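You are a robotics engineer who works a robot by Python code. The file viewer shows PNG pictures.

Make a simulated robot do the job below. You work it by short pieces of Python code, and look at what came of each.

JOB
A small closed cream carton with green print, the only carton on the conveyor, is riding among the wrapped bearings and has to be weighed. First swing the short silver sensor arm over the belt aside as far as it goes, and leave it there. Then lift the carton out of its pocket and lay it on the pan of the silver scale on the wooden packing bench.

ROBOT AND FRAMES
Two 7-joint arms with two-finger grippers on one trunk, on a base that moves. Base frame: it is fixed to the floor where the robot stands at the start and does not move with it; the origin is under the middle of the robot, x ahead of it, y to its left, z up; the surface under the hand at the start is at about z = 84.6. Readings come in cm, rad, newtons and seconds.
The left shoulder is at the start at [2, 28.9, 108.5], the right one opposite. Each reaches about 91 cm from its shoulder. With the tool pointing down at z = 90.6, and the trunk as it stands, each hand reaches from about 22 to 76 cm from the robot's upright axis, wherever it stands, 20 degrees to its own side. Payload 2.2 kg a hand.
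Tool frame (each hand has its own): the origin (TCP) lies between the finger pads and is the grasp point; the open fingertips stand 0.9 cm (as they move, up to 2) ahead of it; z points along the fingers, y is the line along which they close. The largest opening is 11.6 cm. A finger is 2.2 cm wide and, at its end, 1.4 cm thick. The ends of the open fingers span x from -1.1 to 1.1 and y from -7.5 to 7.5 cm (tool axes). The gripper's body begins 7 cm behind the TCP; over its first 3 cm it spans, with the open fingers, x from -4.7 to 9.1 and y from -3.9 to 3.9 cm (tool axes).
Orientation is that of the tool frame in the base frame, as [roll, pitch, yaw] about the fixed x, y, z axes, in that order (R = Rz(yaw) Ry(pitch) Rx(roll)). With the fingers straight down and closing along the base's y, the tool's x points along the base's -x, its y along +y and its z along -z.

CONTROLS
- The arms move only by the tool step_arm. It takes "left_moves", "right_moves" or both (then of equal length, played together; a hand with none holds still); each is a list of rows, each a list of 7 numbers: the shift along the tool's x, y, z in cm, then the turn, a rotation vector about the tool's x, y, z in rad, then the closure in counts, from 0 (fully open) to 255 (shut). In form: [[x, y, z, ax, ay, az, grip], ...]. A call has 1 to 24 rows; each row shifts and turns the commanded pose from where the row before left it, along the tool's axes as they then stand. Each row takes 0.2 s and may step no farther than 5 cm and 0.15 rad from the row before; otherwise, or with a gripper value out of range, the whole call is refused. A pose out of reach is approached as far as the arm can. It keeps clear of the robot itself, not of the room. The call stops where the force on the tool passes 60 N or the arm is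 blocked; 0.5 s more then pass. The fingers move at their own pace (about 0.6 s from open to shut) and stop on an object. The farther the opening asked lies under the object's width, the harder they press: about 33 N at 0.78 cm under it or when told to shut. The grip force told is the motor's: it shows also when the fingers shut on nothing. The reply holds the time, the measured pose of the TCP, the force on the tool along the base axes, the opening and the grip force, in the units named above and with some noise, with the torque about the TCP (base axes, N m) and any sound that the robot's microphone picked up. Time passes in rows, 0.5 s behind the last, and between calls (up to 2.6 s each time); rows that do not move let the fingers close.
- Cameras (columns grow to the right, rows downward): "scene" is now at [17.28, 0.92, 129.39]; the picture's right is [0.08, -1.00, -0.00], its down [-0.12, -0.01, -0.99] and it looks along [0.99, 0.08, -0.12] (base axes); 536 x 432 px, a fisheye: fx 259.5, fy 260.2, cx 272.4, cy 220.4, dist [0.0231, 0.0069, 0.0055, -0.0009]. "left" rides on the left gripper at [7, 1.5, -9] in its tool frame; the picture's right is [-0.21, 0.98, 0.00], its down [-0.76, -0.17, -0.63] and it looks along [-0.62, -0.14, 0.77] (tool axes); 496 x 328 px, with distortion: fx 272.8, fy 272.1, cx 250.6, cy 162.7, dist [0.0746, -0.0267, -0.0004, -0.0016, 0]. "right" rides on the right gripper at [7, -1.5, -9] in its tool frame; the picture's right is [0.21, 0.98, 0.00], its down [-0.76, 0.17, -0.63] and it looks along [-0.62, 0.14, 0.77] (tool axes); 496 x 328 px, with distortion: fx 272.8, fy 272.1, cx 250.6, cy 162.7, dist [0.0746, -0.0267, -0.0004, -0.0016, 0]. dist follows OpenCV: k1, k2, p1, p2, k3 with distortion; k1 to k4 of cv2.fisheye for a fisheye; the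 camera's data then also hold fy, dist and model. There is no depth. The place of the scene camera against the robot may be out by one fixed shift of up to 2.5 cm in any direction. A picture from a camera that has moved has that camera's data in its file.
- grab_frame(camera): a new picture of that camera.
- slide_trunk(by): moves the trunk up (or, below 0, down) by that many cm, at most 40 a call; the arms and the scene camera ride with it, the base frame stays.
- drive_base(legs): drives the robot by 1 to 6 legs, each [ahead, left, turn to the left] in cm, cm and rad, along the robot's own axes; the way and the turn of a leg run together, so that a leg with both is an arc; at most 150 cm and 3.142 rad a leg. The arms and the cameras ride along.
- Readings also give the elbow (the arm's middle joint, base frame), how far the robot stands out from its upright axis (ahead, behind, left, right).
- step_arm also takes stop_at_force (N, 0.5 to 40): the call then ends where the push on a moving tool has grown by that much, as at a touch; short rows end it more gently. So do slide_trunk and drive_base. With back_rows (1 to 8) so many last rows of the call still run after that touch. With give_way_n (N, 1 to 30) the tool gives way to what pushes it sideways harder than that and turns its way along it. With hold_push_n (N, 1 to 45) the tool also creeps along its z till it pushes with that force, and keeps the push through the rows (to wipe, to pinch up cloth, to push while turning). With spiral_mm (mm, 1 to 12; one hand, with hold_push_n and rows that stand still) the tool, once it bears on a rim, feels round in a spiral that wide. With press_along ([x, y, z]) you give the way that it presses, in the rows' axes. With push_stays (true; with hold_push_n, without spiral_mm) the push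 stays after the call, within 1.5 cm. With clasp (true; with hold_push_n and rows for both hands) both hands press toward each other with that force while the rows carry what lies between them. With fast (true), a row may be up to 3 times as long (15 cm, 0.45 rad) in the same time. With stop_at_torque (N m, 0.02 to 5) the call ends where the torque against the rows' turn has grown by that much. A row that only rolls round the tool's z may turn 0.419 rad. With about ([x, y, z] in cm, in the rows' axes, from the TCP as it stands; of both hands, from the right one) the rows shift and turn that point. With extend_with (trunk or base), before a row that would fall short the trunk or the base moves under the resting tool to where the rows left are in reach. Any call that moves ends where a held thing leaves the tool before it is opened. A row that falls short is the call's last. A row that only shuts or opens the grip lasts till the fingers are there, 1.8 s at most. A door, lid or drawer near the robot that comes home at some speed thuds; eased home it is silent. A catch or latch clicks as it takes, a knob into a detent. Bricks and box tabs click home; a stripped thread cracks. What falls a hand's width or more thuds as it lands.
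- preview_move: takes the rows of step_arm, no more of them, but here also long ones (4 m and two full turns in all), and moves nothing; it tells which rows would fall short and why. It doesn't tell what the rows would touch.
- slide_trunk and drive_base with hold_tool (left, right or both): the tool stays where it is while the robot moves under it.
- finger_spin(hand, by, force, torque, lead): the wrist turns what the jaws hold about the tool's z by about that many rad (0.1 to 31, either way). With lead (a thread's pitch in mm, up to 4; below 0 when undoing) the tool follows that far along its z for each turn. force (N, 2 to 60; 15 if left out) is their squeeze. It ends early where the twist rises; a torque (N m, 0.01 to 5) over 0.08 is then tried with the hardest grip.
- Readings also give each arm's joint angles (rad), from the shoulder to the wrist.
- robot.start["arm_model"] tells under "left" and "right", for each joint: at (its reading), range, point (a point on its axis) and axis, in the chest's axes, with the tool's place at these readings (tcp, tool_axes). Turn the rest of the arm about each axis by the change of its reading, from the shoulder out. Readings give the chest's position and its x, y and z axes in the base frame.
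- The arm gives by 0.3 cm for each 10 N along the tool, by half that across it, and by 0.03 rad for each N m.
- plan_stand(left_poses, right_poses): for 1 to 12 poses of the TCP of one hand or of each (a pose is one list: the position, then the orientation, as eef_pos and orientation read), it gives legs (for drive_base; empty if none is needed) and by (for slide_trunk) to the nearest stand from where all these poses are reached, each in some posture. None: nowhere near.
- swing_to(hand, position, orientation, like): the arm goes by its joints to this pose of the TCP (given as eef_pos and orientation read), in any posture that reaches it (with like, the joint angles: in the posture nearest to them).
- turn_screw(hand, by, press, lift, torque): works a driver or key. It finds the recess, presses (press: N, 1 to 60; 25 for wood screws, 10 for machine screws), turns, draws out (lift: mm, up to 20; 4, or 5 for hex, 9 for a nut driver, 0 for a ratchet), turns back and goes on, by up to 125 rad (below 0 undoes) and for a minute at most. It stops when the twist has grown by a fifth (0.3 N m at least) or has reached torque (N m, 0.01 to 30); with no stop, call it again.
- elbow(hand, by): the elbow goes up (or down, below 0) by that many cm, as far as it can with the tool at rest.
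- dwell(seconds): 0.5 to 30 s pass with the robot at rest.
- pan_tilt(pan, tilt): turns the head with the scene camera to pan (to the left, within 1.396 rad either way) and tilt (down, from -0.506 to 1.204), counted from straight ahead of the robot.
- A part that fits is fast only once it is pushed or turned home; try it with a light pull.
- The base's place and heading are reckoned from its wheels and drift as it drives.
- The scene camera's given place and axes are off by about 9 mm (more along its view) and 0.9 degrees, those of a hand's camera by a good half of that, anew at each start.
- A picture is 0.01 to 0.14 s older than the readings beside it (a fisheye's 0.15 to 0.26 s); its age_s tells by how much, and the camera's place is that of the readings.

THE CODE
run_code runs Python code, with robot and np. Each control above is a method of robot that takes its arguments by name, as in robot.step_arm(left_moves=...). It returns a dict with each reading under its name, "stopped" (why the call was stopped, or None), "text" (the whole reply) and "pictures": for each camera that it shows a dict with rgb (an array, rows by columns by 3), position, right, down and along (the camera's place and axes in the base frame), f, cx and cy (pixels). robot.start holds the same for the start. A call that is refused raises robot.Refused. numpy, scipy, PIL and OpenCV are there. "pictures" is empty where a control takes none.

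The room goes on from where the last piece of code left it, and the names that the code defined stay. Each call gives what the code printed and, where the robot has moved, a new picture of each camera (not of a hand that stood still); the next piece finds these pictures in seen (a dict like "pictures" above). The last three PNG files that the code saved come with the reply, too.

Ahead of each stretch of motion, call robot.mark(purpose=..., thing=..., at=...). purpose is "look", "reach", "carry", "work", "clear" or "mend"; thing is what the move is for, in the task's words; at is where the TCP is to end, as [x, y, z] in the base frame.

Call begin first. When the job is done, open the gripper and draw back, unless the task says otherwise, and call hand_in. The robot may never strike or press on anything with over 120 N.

Request:
begin()

```text
The code runs in /workdir/runs/start0.
t: 0.0
left_eef_pos: [56.88, 11.48, 122.34]
left_orientation: [3.14, -0.003, 3.14]
left_ft_force: [-0.6, 1.1, 0.2]
left_moment: [-0.03, 0.02, 0.02]
left_opening: 11.46
left_gripper_force: 0.1
left_joint angles: [2.529, -0.164, 0.29, 0.813, -0.037, -1.695, 0.325]
left_elbow: [25.16, 22.09, 136.05]
right_eef_pos: [47.95, -29.82, 117.07]
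right_orientation: [3.14, -0.002, 3.14]
right_ft_force: [0.4, -0.8, -0.6]
right_moment: [0.0, 0.0, 0.0]
right_opening: 11.44
right_gripper_force: 0.1
right_joint angles: [2.889, 0.017, -0.005, 1.555, -0.016, -1.332, -0.005]
right_elbow: [14.09, -29.27, 142.86]
trunk travel left (down, up): [-22.8, 26.2]
robot x, y, heading: [0.31, 0.17, 0.001]
stands out: [61.7, 27.4, 35.4, 37.4]
chest position: [0.47, -0.2, 108.37]
chest axes: [[1.0, 0.0, -0.0039], [0.0, 1.0, 0.001], [0.0039, -0.001, 1.0]]
head pan, tilt: [0.08, 0.122]
at 0 s; pictures: scene, right, left
```

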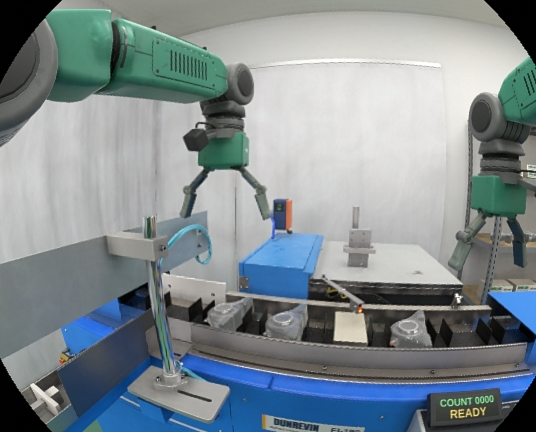

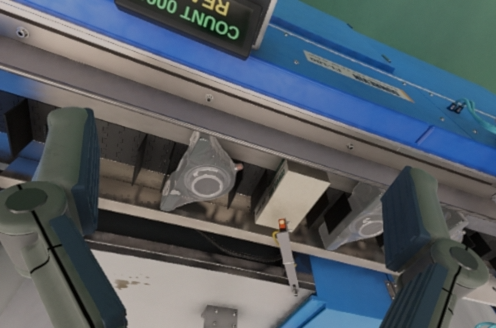

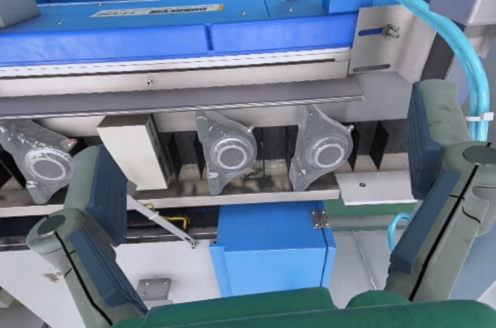

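```python
from PIL import Image
import cv2
print(robot.start.keys())
for k,p in robot.start['pictures'].items():
    print(k,{a:(b if a!='rgb' else b.shape) for a,b in p.items()})
    Image.fromarray(p['rgb']).resize((p['rgb'].shape[1]*3,p['rgb'].shape[0]*3),Image.LANCZOS).save(f's_{k}.png')
print(robot.start['arm_model'])
```

```text
dict_keys(['stopped', 'text', 't', 'left_eef_pos', 'left_orientation', 'left_ft_force', 'left_moment', 'left_opening', 'left_gripper_force', 'left_joint angles', 'left_elbow', 'right_eef_pos', 'right_orientation', 'right_ft_force', 'right_moment', 'right_opening', 'right_gripper_force', 'right_joint angles', 'right_elbow', 'trunk travel left (down, up)', 'robot x, y, heading', 'stands out', 'chest position', 'chest axes', 'head pan, tilt', 'pictures', 'arm_model'])
scene {'position': array([ 17.28,   0.92, 129.39]), 'right': array([ 0.0807, -0.9967, -0.0013]), 'down': array([-0.1246, -0.0088, -0.9922]), 'along': array([ 0.9889,  0.0803, -0.1249]), 'f': 259.5, 'cx': 272.4, 'cy': 220.4, 'fy': 260.2, 'dist': array([ 0.0231,  0.0069,  0.0055, -0.0009]), 'model': 'fisheye', 'age_s': 0.214, 'rgb': (432, 536, 3)}
right {'position': array([ 41.1 , -31.36, 126.02]), 'right': array([-0.2147,  0.9767,  0.0012]), 'down': array([0.7571, 0.1657, 0.6319]), 'along': array([ 0.617 ,  0.1365, -0.775 ]), 'f': 272.8, 'cx': 250.6, 'cy': 162.7, 'fy': 272.1, 'dist': array([ 0.0746, -0.0267, -0.0004, -0.0016,  0.    ]), 'model': 'radial', 'age_s': 0.036, 'rgb': (328, 496, 3)}
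left {'position': array([ 49.69,  13.01, 131.34]), 'right': array([2.151e-01, 9.766e-01, 6.000e-04]), 'down': array([ 0.757 , -0.1671,  0.6317]), 'along': array([ 0.617 , -0.1354, -0.7752]), 'f': 272.8, 'cx': 250.6, 'cy': 162.7, 'fy': 272.1, 'dist': array([ 0.0746, -0.0267, -0.0004, -0.0016,  0.    ]), 'model': 'radial', 'age_s': 0.031, 'rgb': (328, 496, 3)}
{'left': {'at': [2.52898, -0.16406, 0.28972, 0.81367, -0.03752, -1.69471, 0.32515], 'range': [[-1.15192, 2.96706], [-0.40143, 2.56563], [-2.56563, 2.56563], [0.03491, 2.51327], [-2.86234, 2.86234], [-2.00713, 2.00713], [-3.00197, 3.00197]], 'point': [[1.58, 21.67, 0.09], [1.58, 28.96, 0.08], [7.74, 27.19, 8.92], [24.49, 22.16, 27.72], [34.24, 18.99, 32.22], [55.7, 11.75, 35.19], [55.74, 11.75, 29.69]], 'axis': [[0.0, -1.0, 0.001], [-0.8204, 0.0006, 0.5718], [-0.5641, 0.1625, -0.8096], [0.3238, 0.9454, -0.0358], [-0.9395, 0.3169, -0.1302], [-0.3194, -0.9476, -0.0013], [-0.0067, 0.0008, 1.0]], 'slides': [False, False, False, False, False, False, False], 'tcp': [55.84, 11.74, 14.43], 'tool_axes': [[-1.0, 0.0, -0.0067], [0.0, 1.0, -0.0008], [0.0067, -0.0008, -1.0]]}, 'right': {'at': [2.88887, 0.01763, -0.00436, 1.55474, -0.01641, -1.33116, -0.00489], 'range': [[-1.15192, 2.96706], [-0.40143, 2.56563], [-2.56563, 2.56563], [0.03491, 2.51327], [-2.86234, 2.86234], [-2.00713, 2.00713], [-3.00197, 3.00197]], 'point': [[1.58, -21.46, 0.13], [1.58, -28.75, 0.14], [4.27, -28.93, 10.72], [13.57, -29.37, 34.64], [24.75, -29.48, 35.2], [46.98, -29.59, 29.93], [47.02, -29.6, 24.43]], 'axis': [[0.0, -1.0, 0.001], [0.9692, -0.0002, -0.2462], [0.2462, -0.0166, 0.9691], [0.0086, 0.9999, 0.015], [0.973, -0.0049, -0.2307], [-0.0049, -1.0, 0.0009], [0.0068, -0.001, -1.0]], 'slides': [False, False, False, False, False, False, False], 'tcp':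 [47.13, -29.61, 9.17], 'tool_axes': [[-1.0, -0.0001, -0.0068], [-0.0001, 1.0, -0.001], [0.0068, -0.001, -1.0]]}}
at 0 s; pictures: s_scene.png, s_right.png, s_left.png
```

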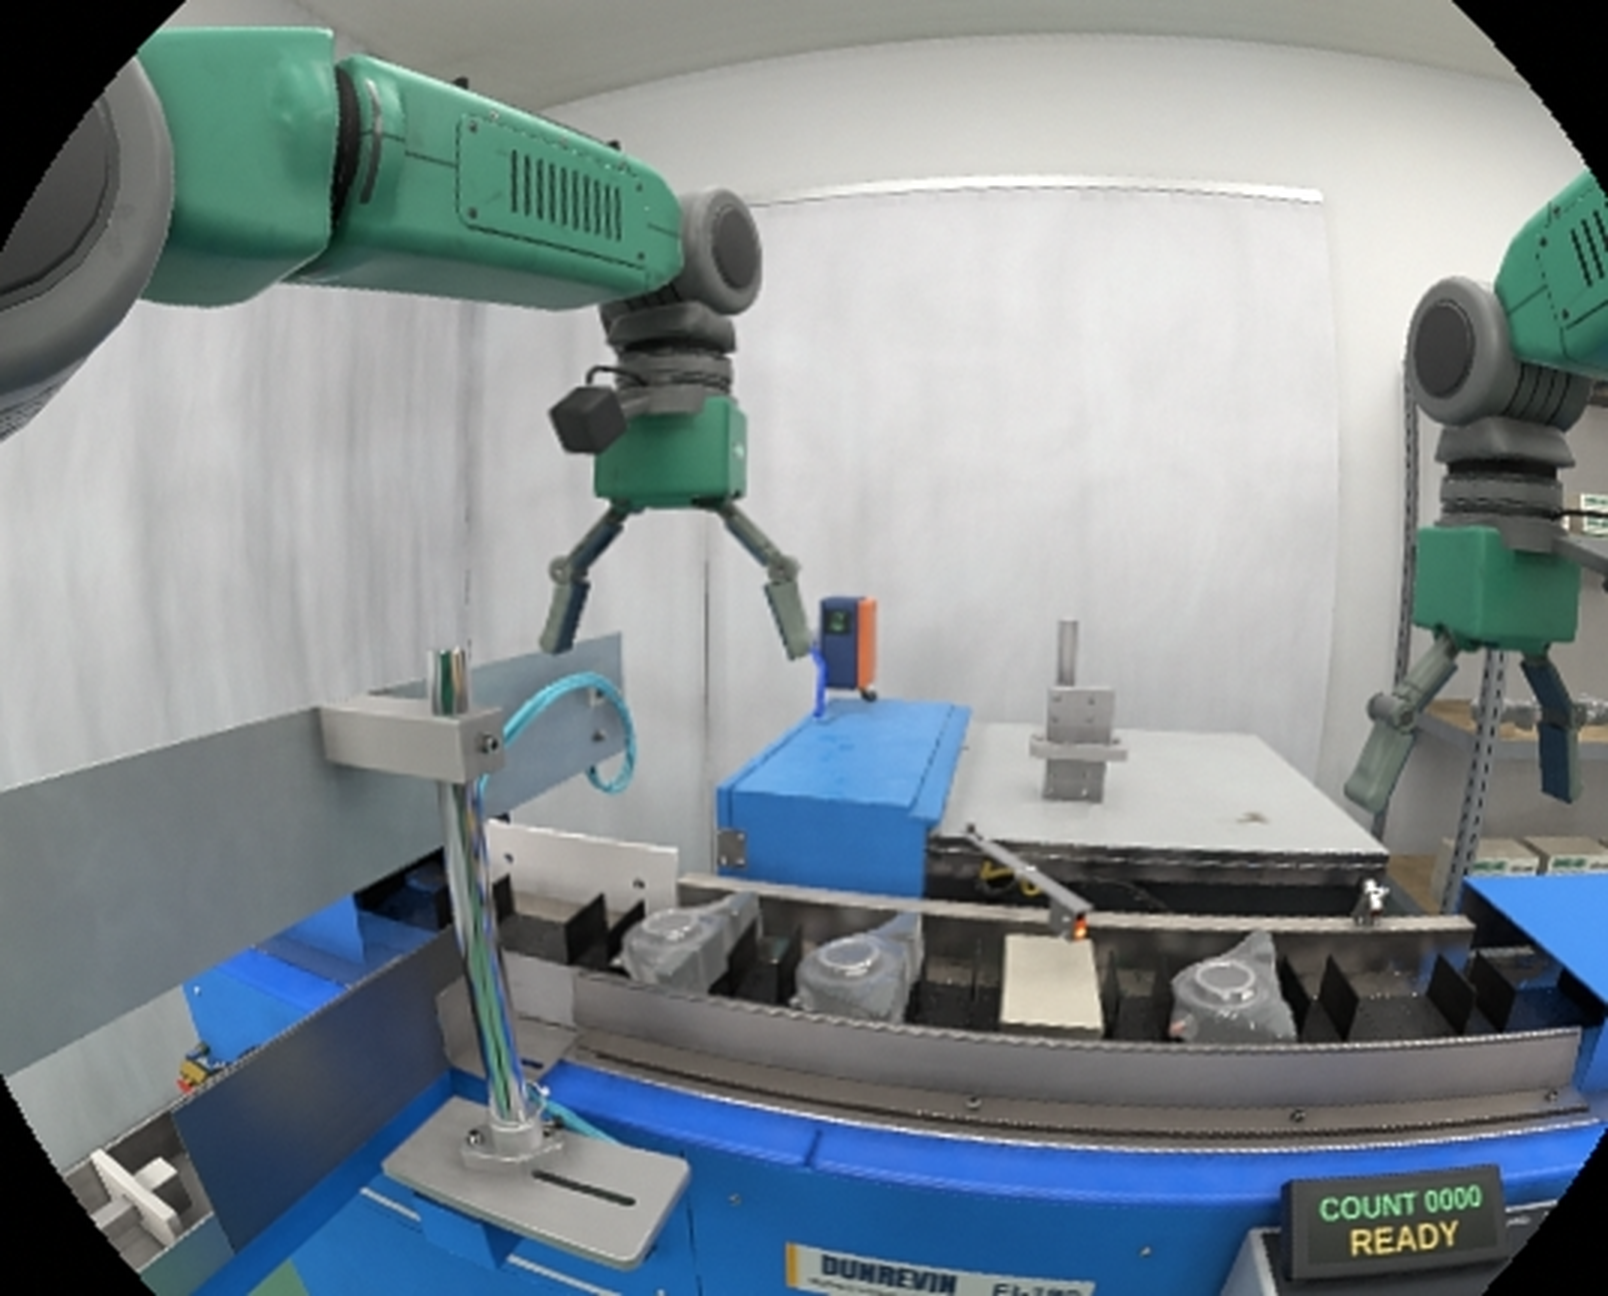

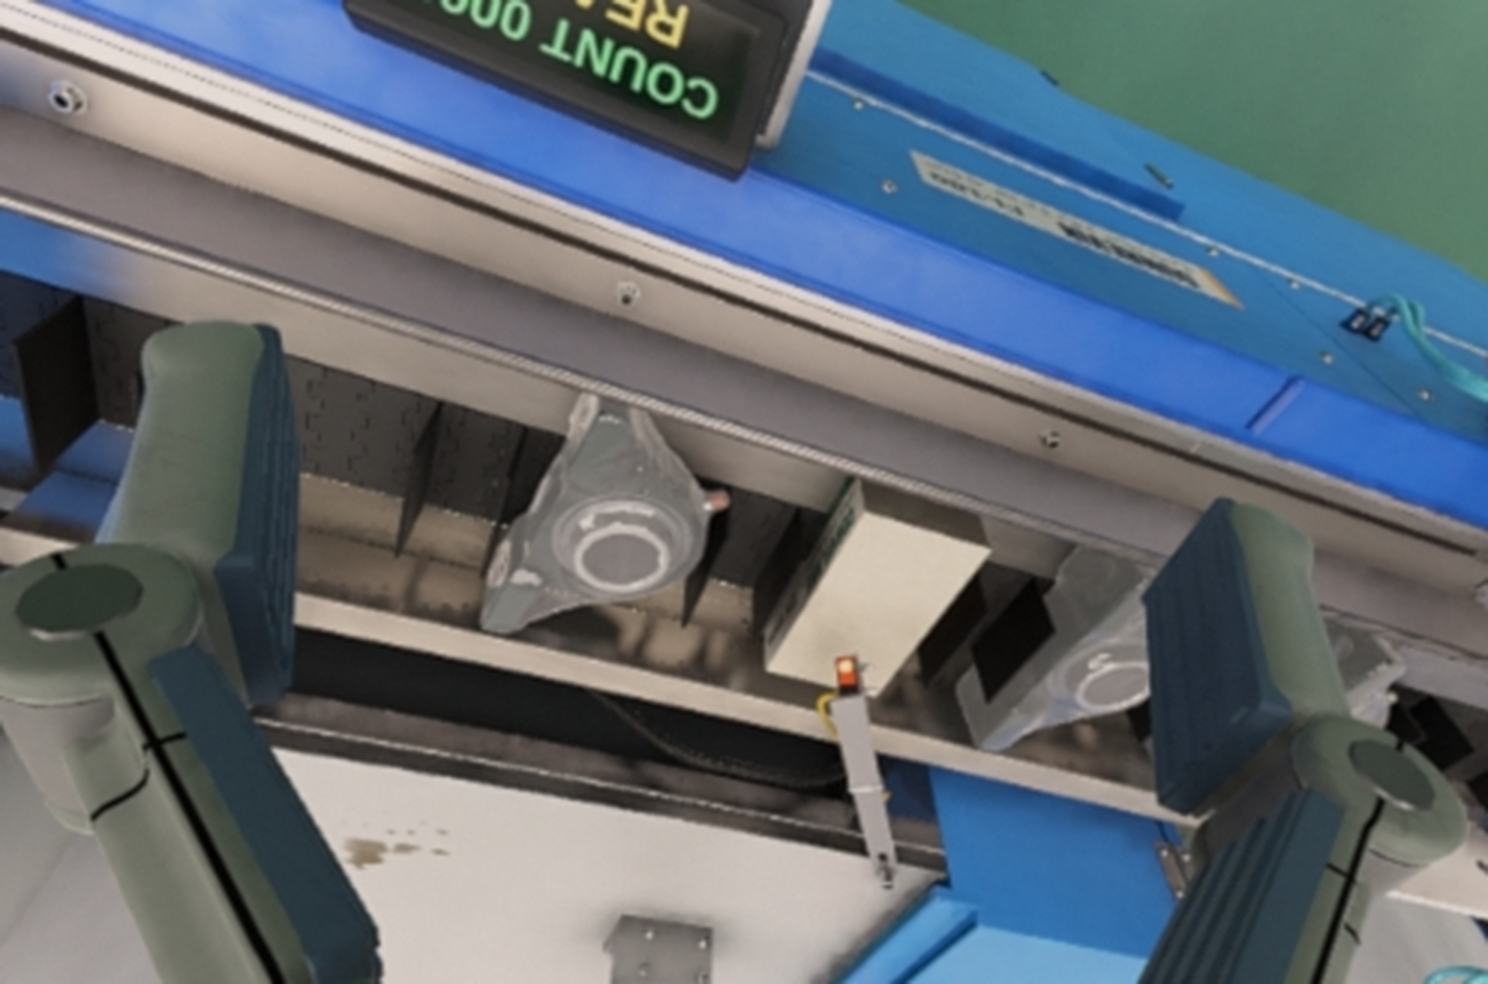

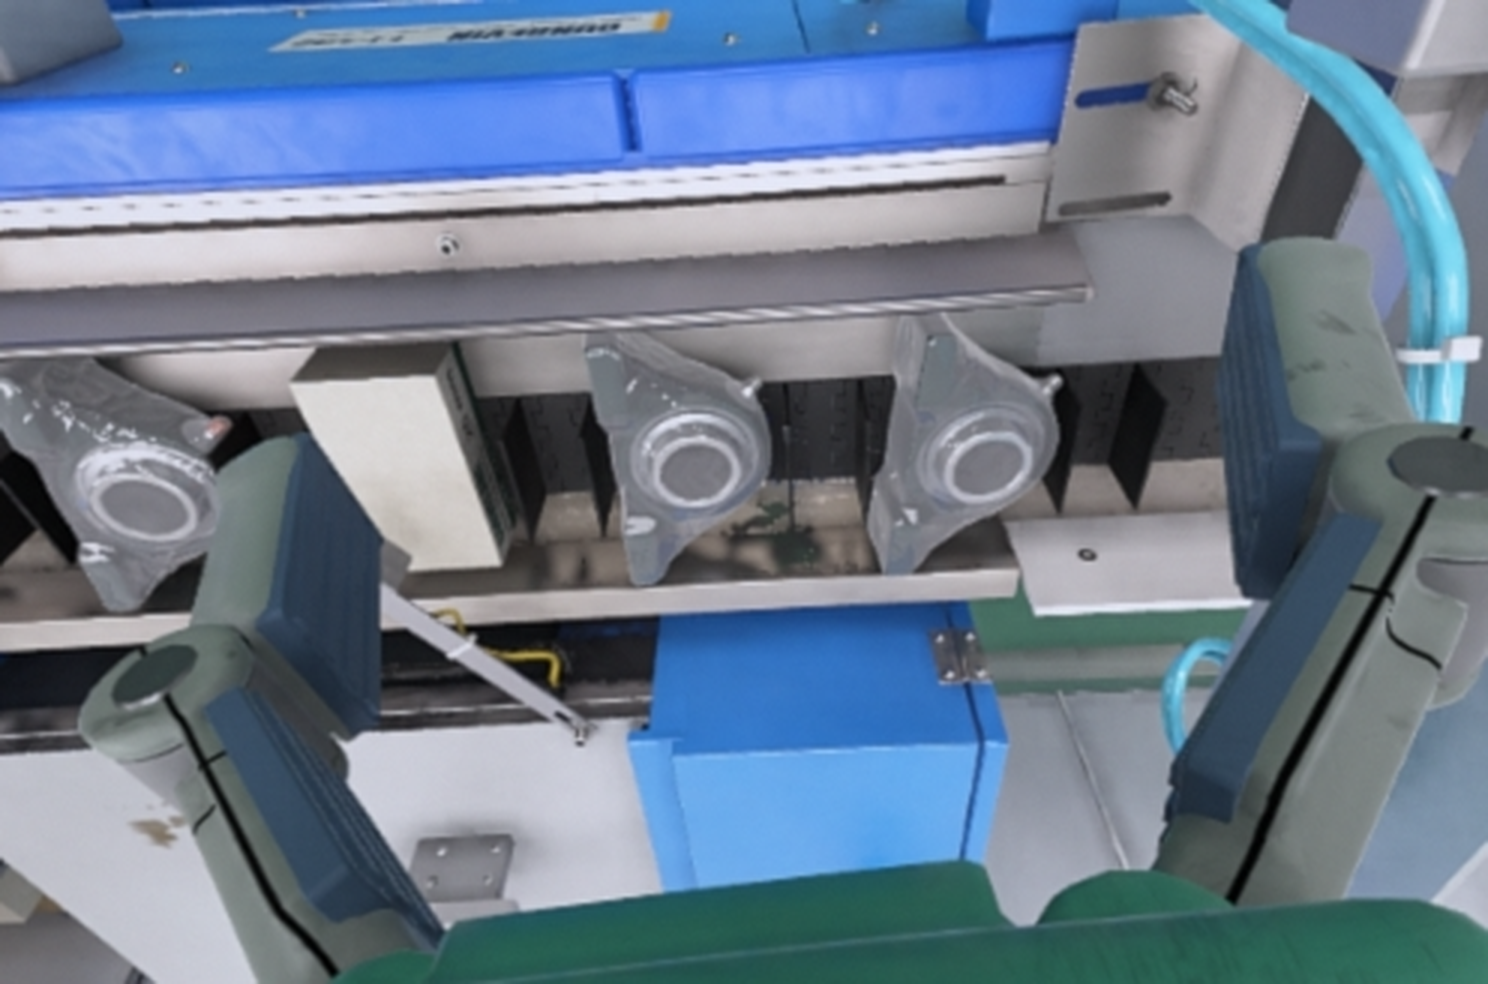

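```python
from scipy.spatial.transform import Rotation as Rot
def ray(p,u,v):
    K=np.array([[p['f'],0,p['cx']],[0,p.get('fy',p['f']),p['cy']],[0,0,1]],float)
    pt=np.array([[[u,v]]],float)
    if p.get('model')=='fisheye':
        x=(u-p['cx'])/p['f']; y=(v-p['cy'])/p['fy']; rd=np.hypot(x,y); th=rd; k=p['dist']
        for _ in range(20):
            f=th*(1+k[0]*th**2+k[1]*th**4+k[2]*th**6+k[3]*th**8)-rd
            df=1+3*k[0]*th**2+5*k[1]*th**4+7*k[2]*th**6+9*k[3]*th**8
            th-=f/df
        s=np.sin(th)/max(rd,1e-9); d=np.array([x*s,y*s,np.cos(th)])
    else:
        n=cv2.undistortPoints(pt,K,np.array(p['dist'],float))[0,0]; d=np.array([n[0],n[1],1.])
    w=d[0]*np.array(p['right'])+d[1]*np.array(p['down'])+d[2]*np.array(p['along'])
    return np.array(p['position'],float),w/np.linalg.norm(w)
def proj(p,P):
    P=np.atleast_2d(np.array(P,float))-np.array(p['position'])
    c=np.stack([P@np.array(p['right']),P@np.array(p['down']),P@np.array(p['along'])],1)
    K=np.array([[p['f'],0,p['cx']],[0,p.get('fy',p['f']),p['cy']],[0,0,1]],float)
    if p.get('model')=='fisheye':
        r=np.hypot(c[:,0],c[:,1]); th=np.arctan2(r,c[:,2]); k=p['dist']
        td=th*(1+k[0]*th**2+k[1]*th**4+k[2]*th**6+k[3]*th**8)
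        return np.stack([p['cx']+p['f']*td*c[:,0]/r,p['cy']+p['fy']*td*c[:,1]/r],1)
    return cv2.projectPoints(c,np.zeros(3),np.zeros(3),K,np.array(p['dist'],float))[0][:,0]
def tri(obs):
    A=np.zeros((3,3));b=np.zeros(3);R=[]
    for p,u,v in obs:
        o,d=ray(p,u,v);M=np.eye(3)-np.outer(d,d);A+=M;b+=M@o;R.append((o,M))
    X=np.linalg.solve(A,b)
    return X.round(2),[round(float(np.linalg.norm(M@(X-o))),2) for o,M in R]
def onz(p,u,v,z):
    o,d=ray(p,u,v);return (o+d*(z-o[2])/d[2]).round(2)
def crop(p,box,s,name,grid=10):
    from PIL import ImageDraw
    rgb=p['rgb'] if isinstance(p,dict) else p
    im=Image.fromarray(rgb).crop(box).resize(((box[2]-box[0])*s,(box[3]-box[1])*s),Image.BICUBIC)
    d=ImageDraw.Draw(im)
    for x in range((box[0]//grid+1)*grid,box[2],grid):
        X=(x-box[0]+.5)*s; d.line([X,0,X,8],fill=(255,0,0)); d.text((X-8,9),str(x),fill=(255,0,0))
    for y in range((box[1]//grid+1)*grid,box[3],grid):
        Y=(y-box[1]+.5)*s; d.line([0,Y,8,Y],fill=(255,0,0)); d.text((10,Y-5),str(y),fill=(255,0,0))
    im.save(name)
P0=robot.start['pictures']
crop(P0['scene'],(300,260,400,360),10,'a.png')
crop(P0['right'],(230,150,350,310),8,'b.png')
crop(P0['left'],(80,100,220,260),8,'c.png')
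```

```text
at 0 s; pictures: a.png, b.png, c.png
```

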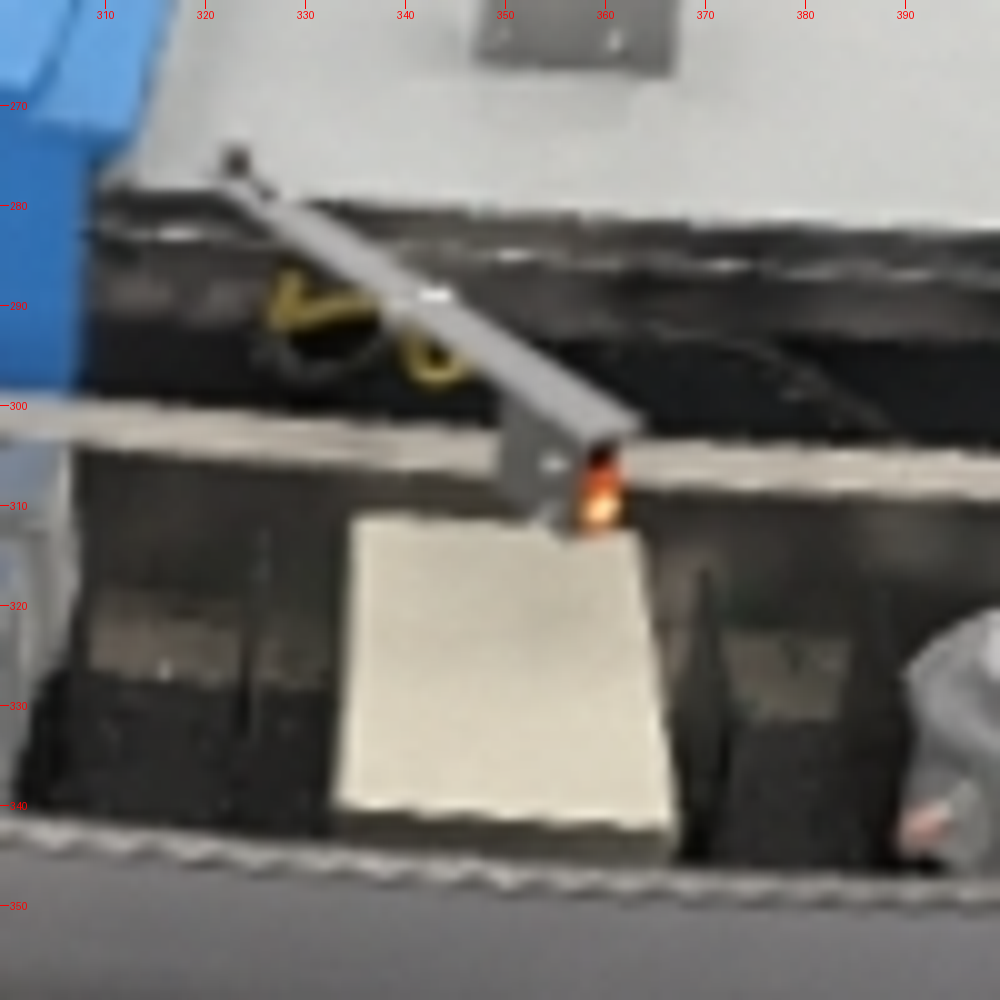

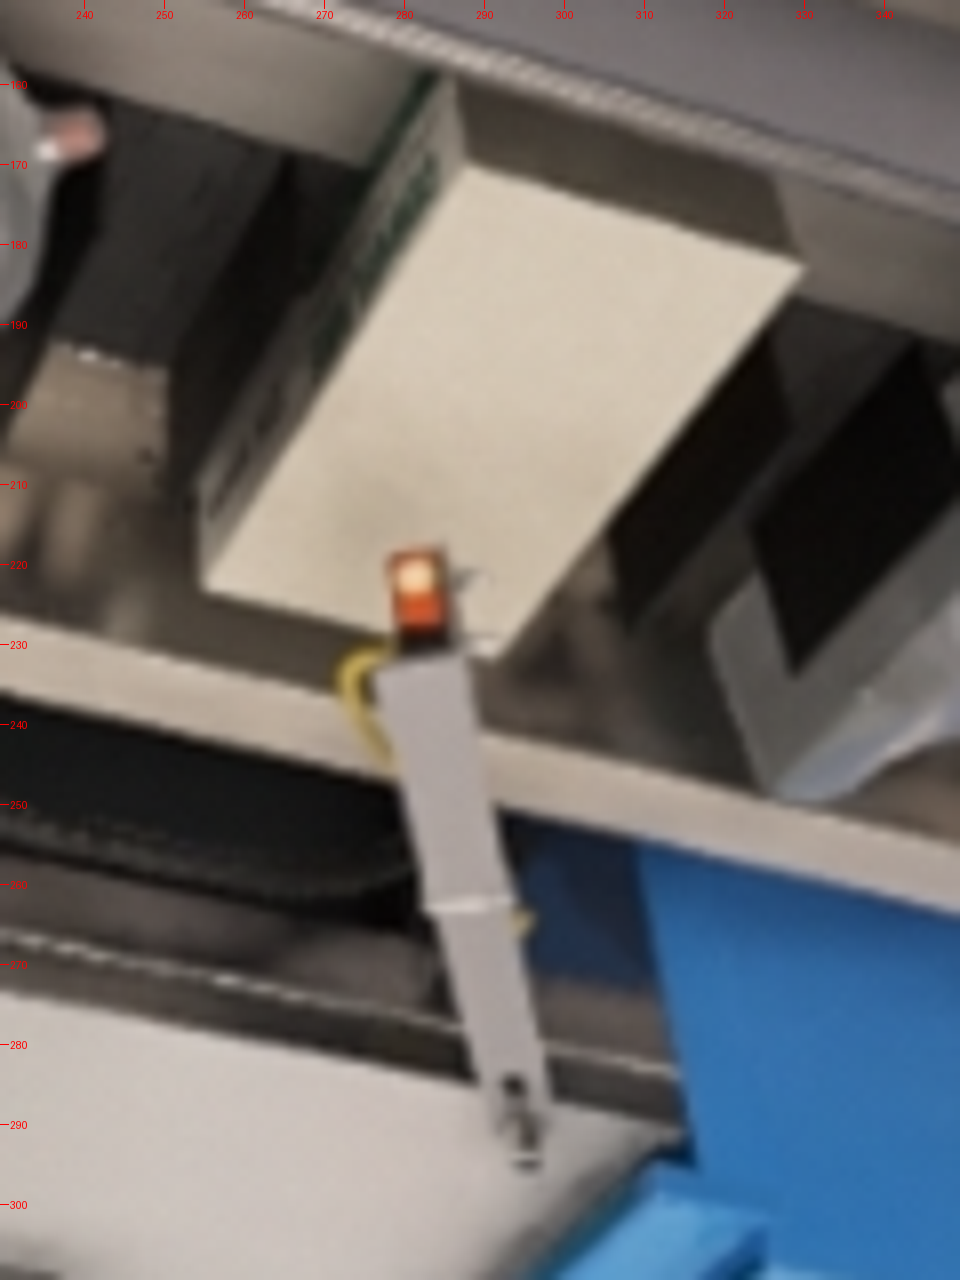

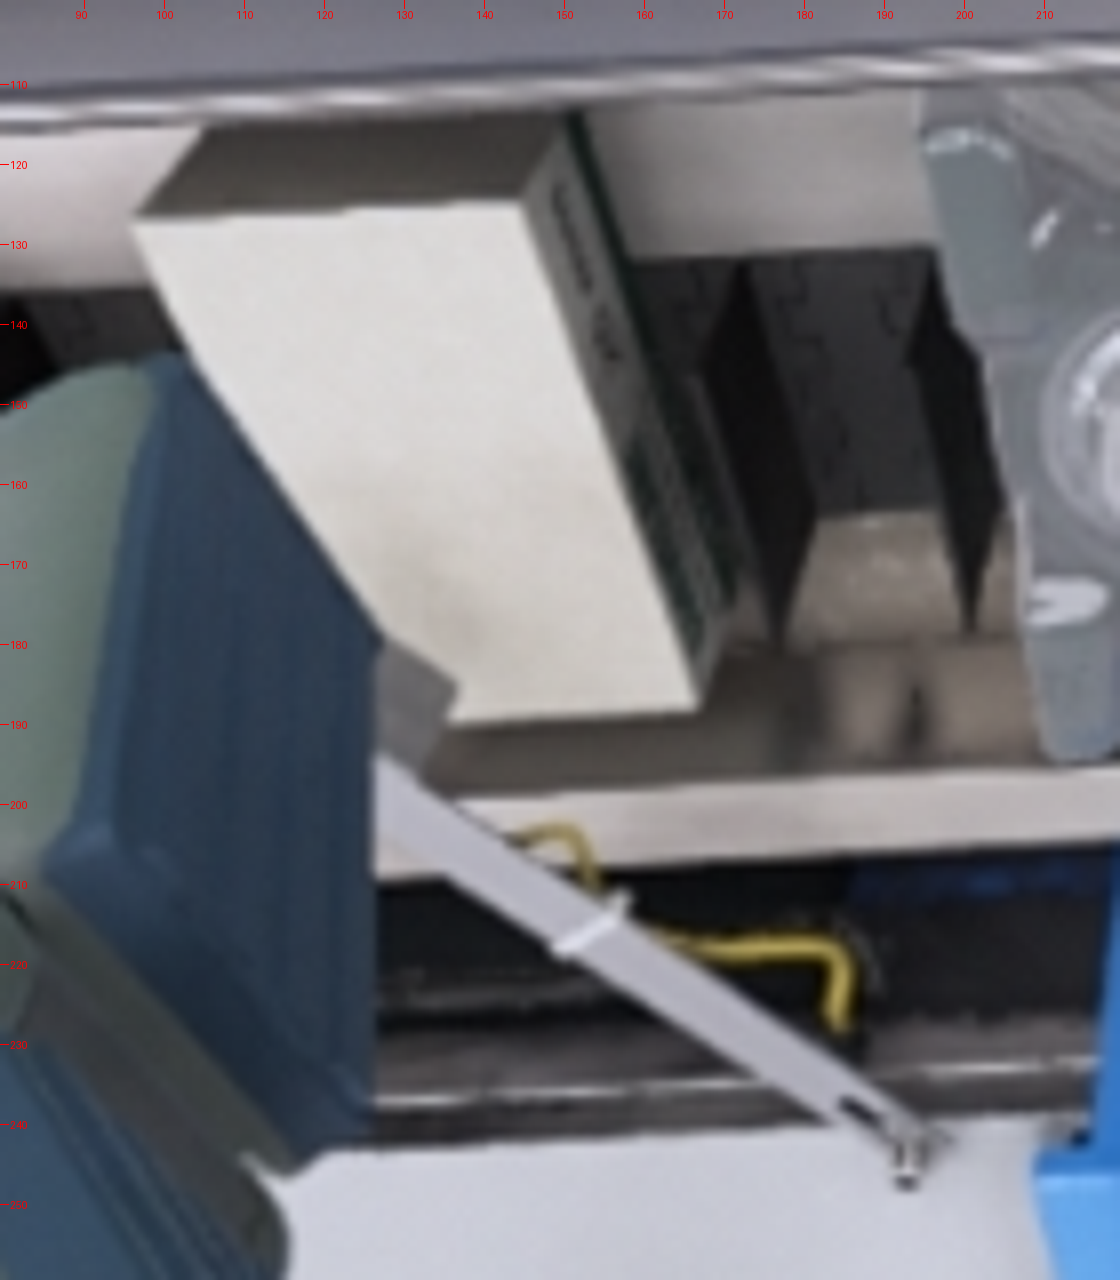

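```python
S,R_,L=P0['scene'],P0['right'],P0['left']
pts={
'carton near-left':[(S,332.7,339.5),(R_,330,182.7),(L,144.5,124.7)],
'carton near-right':[(S,367,342.3),(R_,287.7,170),(L,96,126.7)],
'carton far-left':[(S,334.7,311),(R_,291,232),(L,166.5,188)],
'carton far-right':[(S,363,312.5),(R_,254.7,222.7)],
'pivot top':[(S,323,274.5),(R_,295.3,295),(L,192.8,247.5)],
'pivot base':[(S,323,277.5),(R_,294.7,289.5),(L,192.7,242)],
'tie':[(S,342.5,289),(R_,288,262.6),(L,153,216.3)],
'tip top':[(S,360.5,302),(R_,282.3,232.3)],
'sensor bottom':[(S,359.5,312.5),(R_,281.4,218.3)],
}
for k,o in pts.items():
    print(k,tri(o), tri(o[1:]) if len(o)>2 else '')
```

```text
carton near-left (array([70.32, -9.82, 92.37]), [2.03, 1.43, 1.17]) (array([ 70.48, -10.3 ,  90.41]), [0.35, 0.35])
carton near-right (array([ 69.06, -17.94,  92.21]), [1.81, 1.21, 1.18]) (array([ 69.2 , -18.49,  90.41]), [0.38, 0.38])
carton far-left (array([ 84.84, -12.28,  92.57]), [2.22, 1.43, 1.27]) (array([ 85.47, -12.79,  90.52]), [0.33, 0.33])
carton far-right (array([ 83.95, -20.6 ,  93.  ]), [1.63, 1.63]) 
pivot top (array([ 95.16,  -9.22, 100.13]), [2.35, 1.36, 1.34]) (array([96.05, -9.52, 98.25]), [0.26, 0.26])
pivot base (array([94.76, -9.28, 99.2 ]), [2.42, 1.39, 1.42]) (array([95.69, -9.6 , 97.22]), [0.32, 0.32])
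tie (array([ 85.4 , -13.72,  99.17]), [2.25, 1.29, 1.38]) (array([ 86.09, -14.04,  97.25]), [0.31, 0.31])
tip top (array([ 77.52, -17.51,  99.43]), [1.63, 1.63]) 
sensor bottom (array([ 77.24, -17.49,  96.62]), [1.54, 1.54])
at 0 s; pictures: none, as the robot has not moved
```

```python
robot.mark(purpose="look",thing="silver scale on the wooden packing bench",at=robot.start['right_eef_pos'])
r=robot.pan_tilt(pan=-1.3,tilt=0.35)
print(r['text'])
def big(p,name,s=3):
    Image.fromarray(p['rgb']).resize((p['rgb'].shape[1]*s,p['rgb'].shape[0]*s),Image.LANCZOS).save(name)
g=robot.grab_frame(camera='scene'); S1=g['pictures']['scene']; big(S1,'a.png')
```

```text
t: 1.9
left_eef_pos: [56.89, 11.48, 122.29]
left_orientation: [3.14, -0.003, 3.14]
left_ft_force: [-0.6, 0.4, -0.4]
left_moment: [0.02, 0.01, 0.02]
left_opening: 11.46
left_gripper_force: 0.1
left_joint angles: [2.527, -0.164, 0.29, 0.813, -0.038, -1.696, 0.325]
left_elbow: [25.16, 22.09, 136.05]
right_eef_pos: [47.97, -29.85, 117.1]
right_orientation: [3.14, -0.002, 3.14]
right_ft_force: [-0.3, 0.6, -0.5]
right_moment: [-0.01, 0.0, 0.0]
right_opening: 11.44
right_gripper_force: 0.0
right_joint angles: [2.889, 0.019, -0.005, 1.552, -0.016, -1.333, -0.005]
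right_elbow: [14.3, -29.42, 142.94]
trunk travel left (down, up): [-22.8, 26.2]
robot x, y, heading: [0.31, 0.17, 0.001]
stands out: [61.7, 27.4, 35.3, 37.4]
chest position: [0.47, -0.2, 108.37]
chest axes: [[1.0, 0.0, -0.0039], [0.0, 1.0, 0.001], [0.0039, -0.001, 1.0]]
head pan, tilt: [-1.302, 0.353]
at 2 s; pictures: scene, a.png
```

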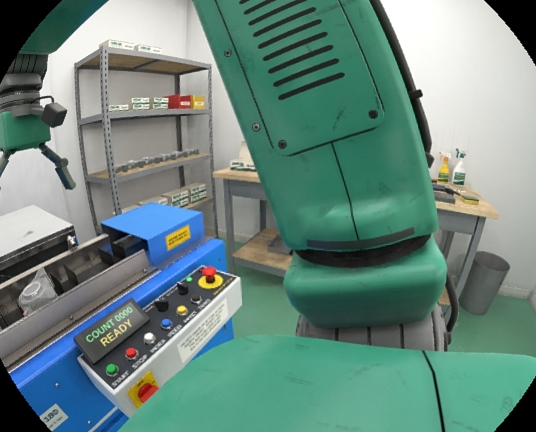

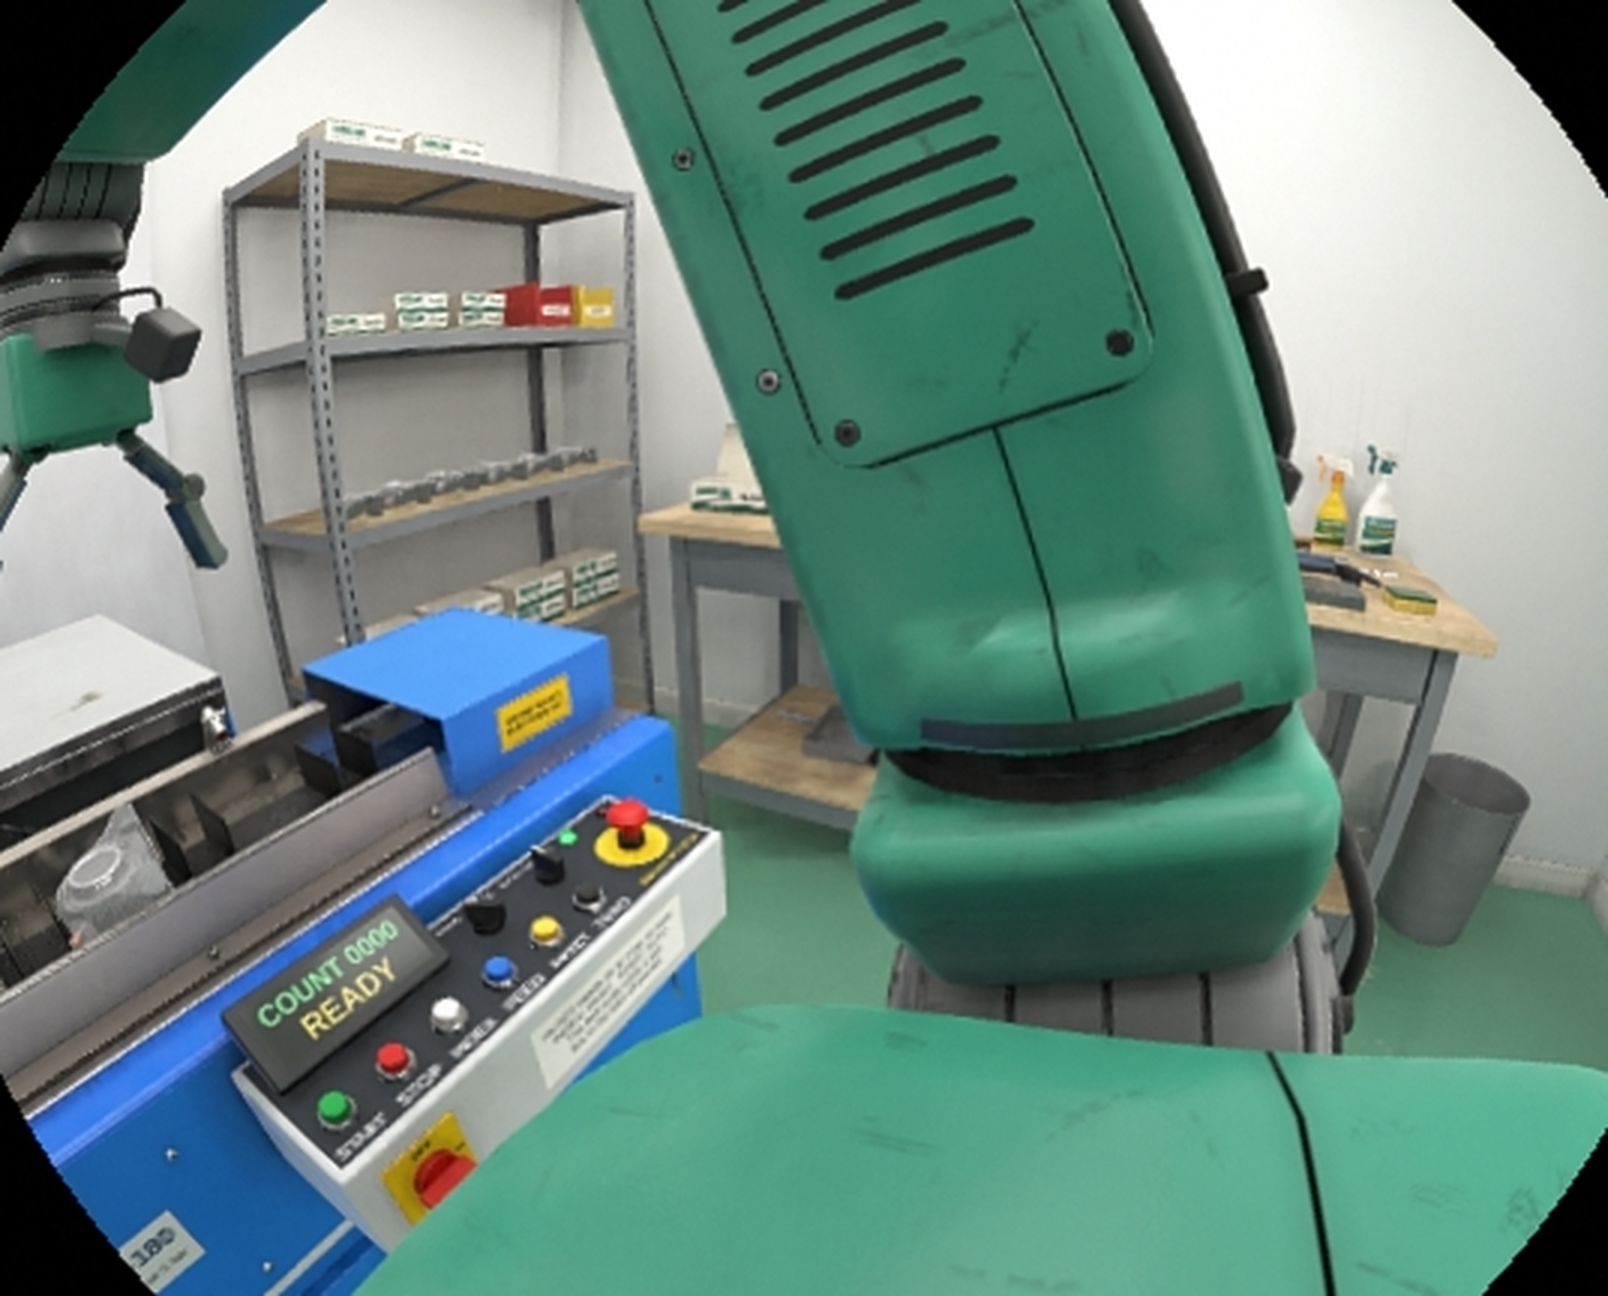

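```python
crop(S,(140,200,340,400),6,'a.png',20)
crop(S,(336,180,536,432),5,'b.png',20)
for k,(tcp) in {'l':robot.start['left_eef_pos'],'r':robot.start['right_eef_pos']}.items():
    t=np.array(tcp)
    print(k,proj(S,[t+[0,6.5,-0.9],t+[0,-6.5,-0.9]]))
print({a:b for a,b in S1.items() if a!='rgb'})
```

```text
l [[189.05313589 237.38188971]
 [267.02091072 239.12479829]]
r [[460.10858218 287.5493409 ]
 [519.84758187 280.67967703]]
{'position': array([  7.74, -12.53, 126.43]), 'right': array([-0.964 , -0.2659,  0.0035]), 'down': array([-0.0953,  0.3331, -0.9381]), 'along': array([ 0.2483, -0.9046, -0.3464]), 'f': 259.5, 'cx': 272.4, 'cy': 220.4, 'fy': 260.2, 'dist': array([ 0.0231,  0.0069,  0.0055, -0.0009]), 'model': 'fisheye', 'age_s': 0.232}
at 2 s; pictures: a.png, b.png
```

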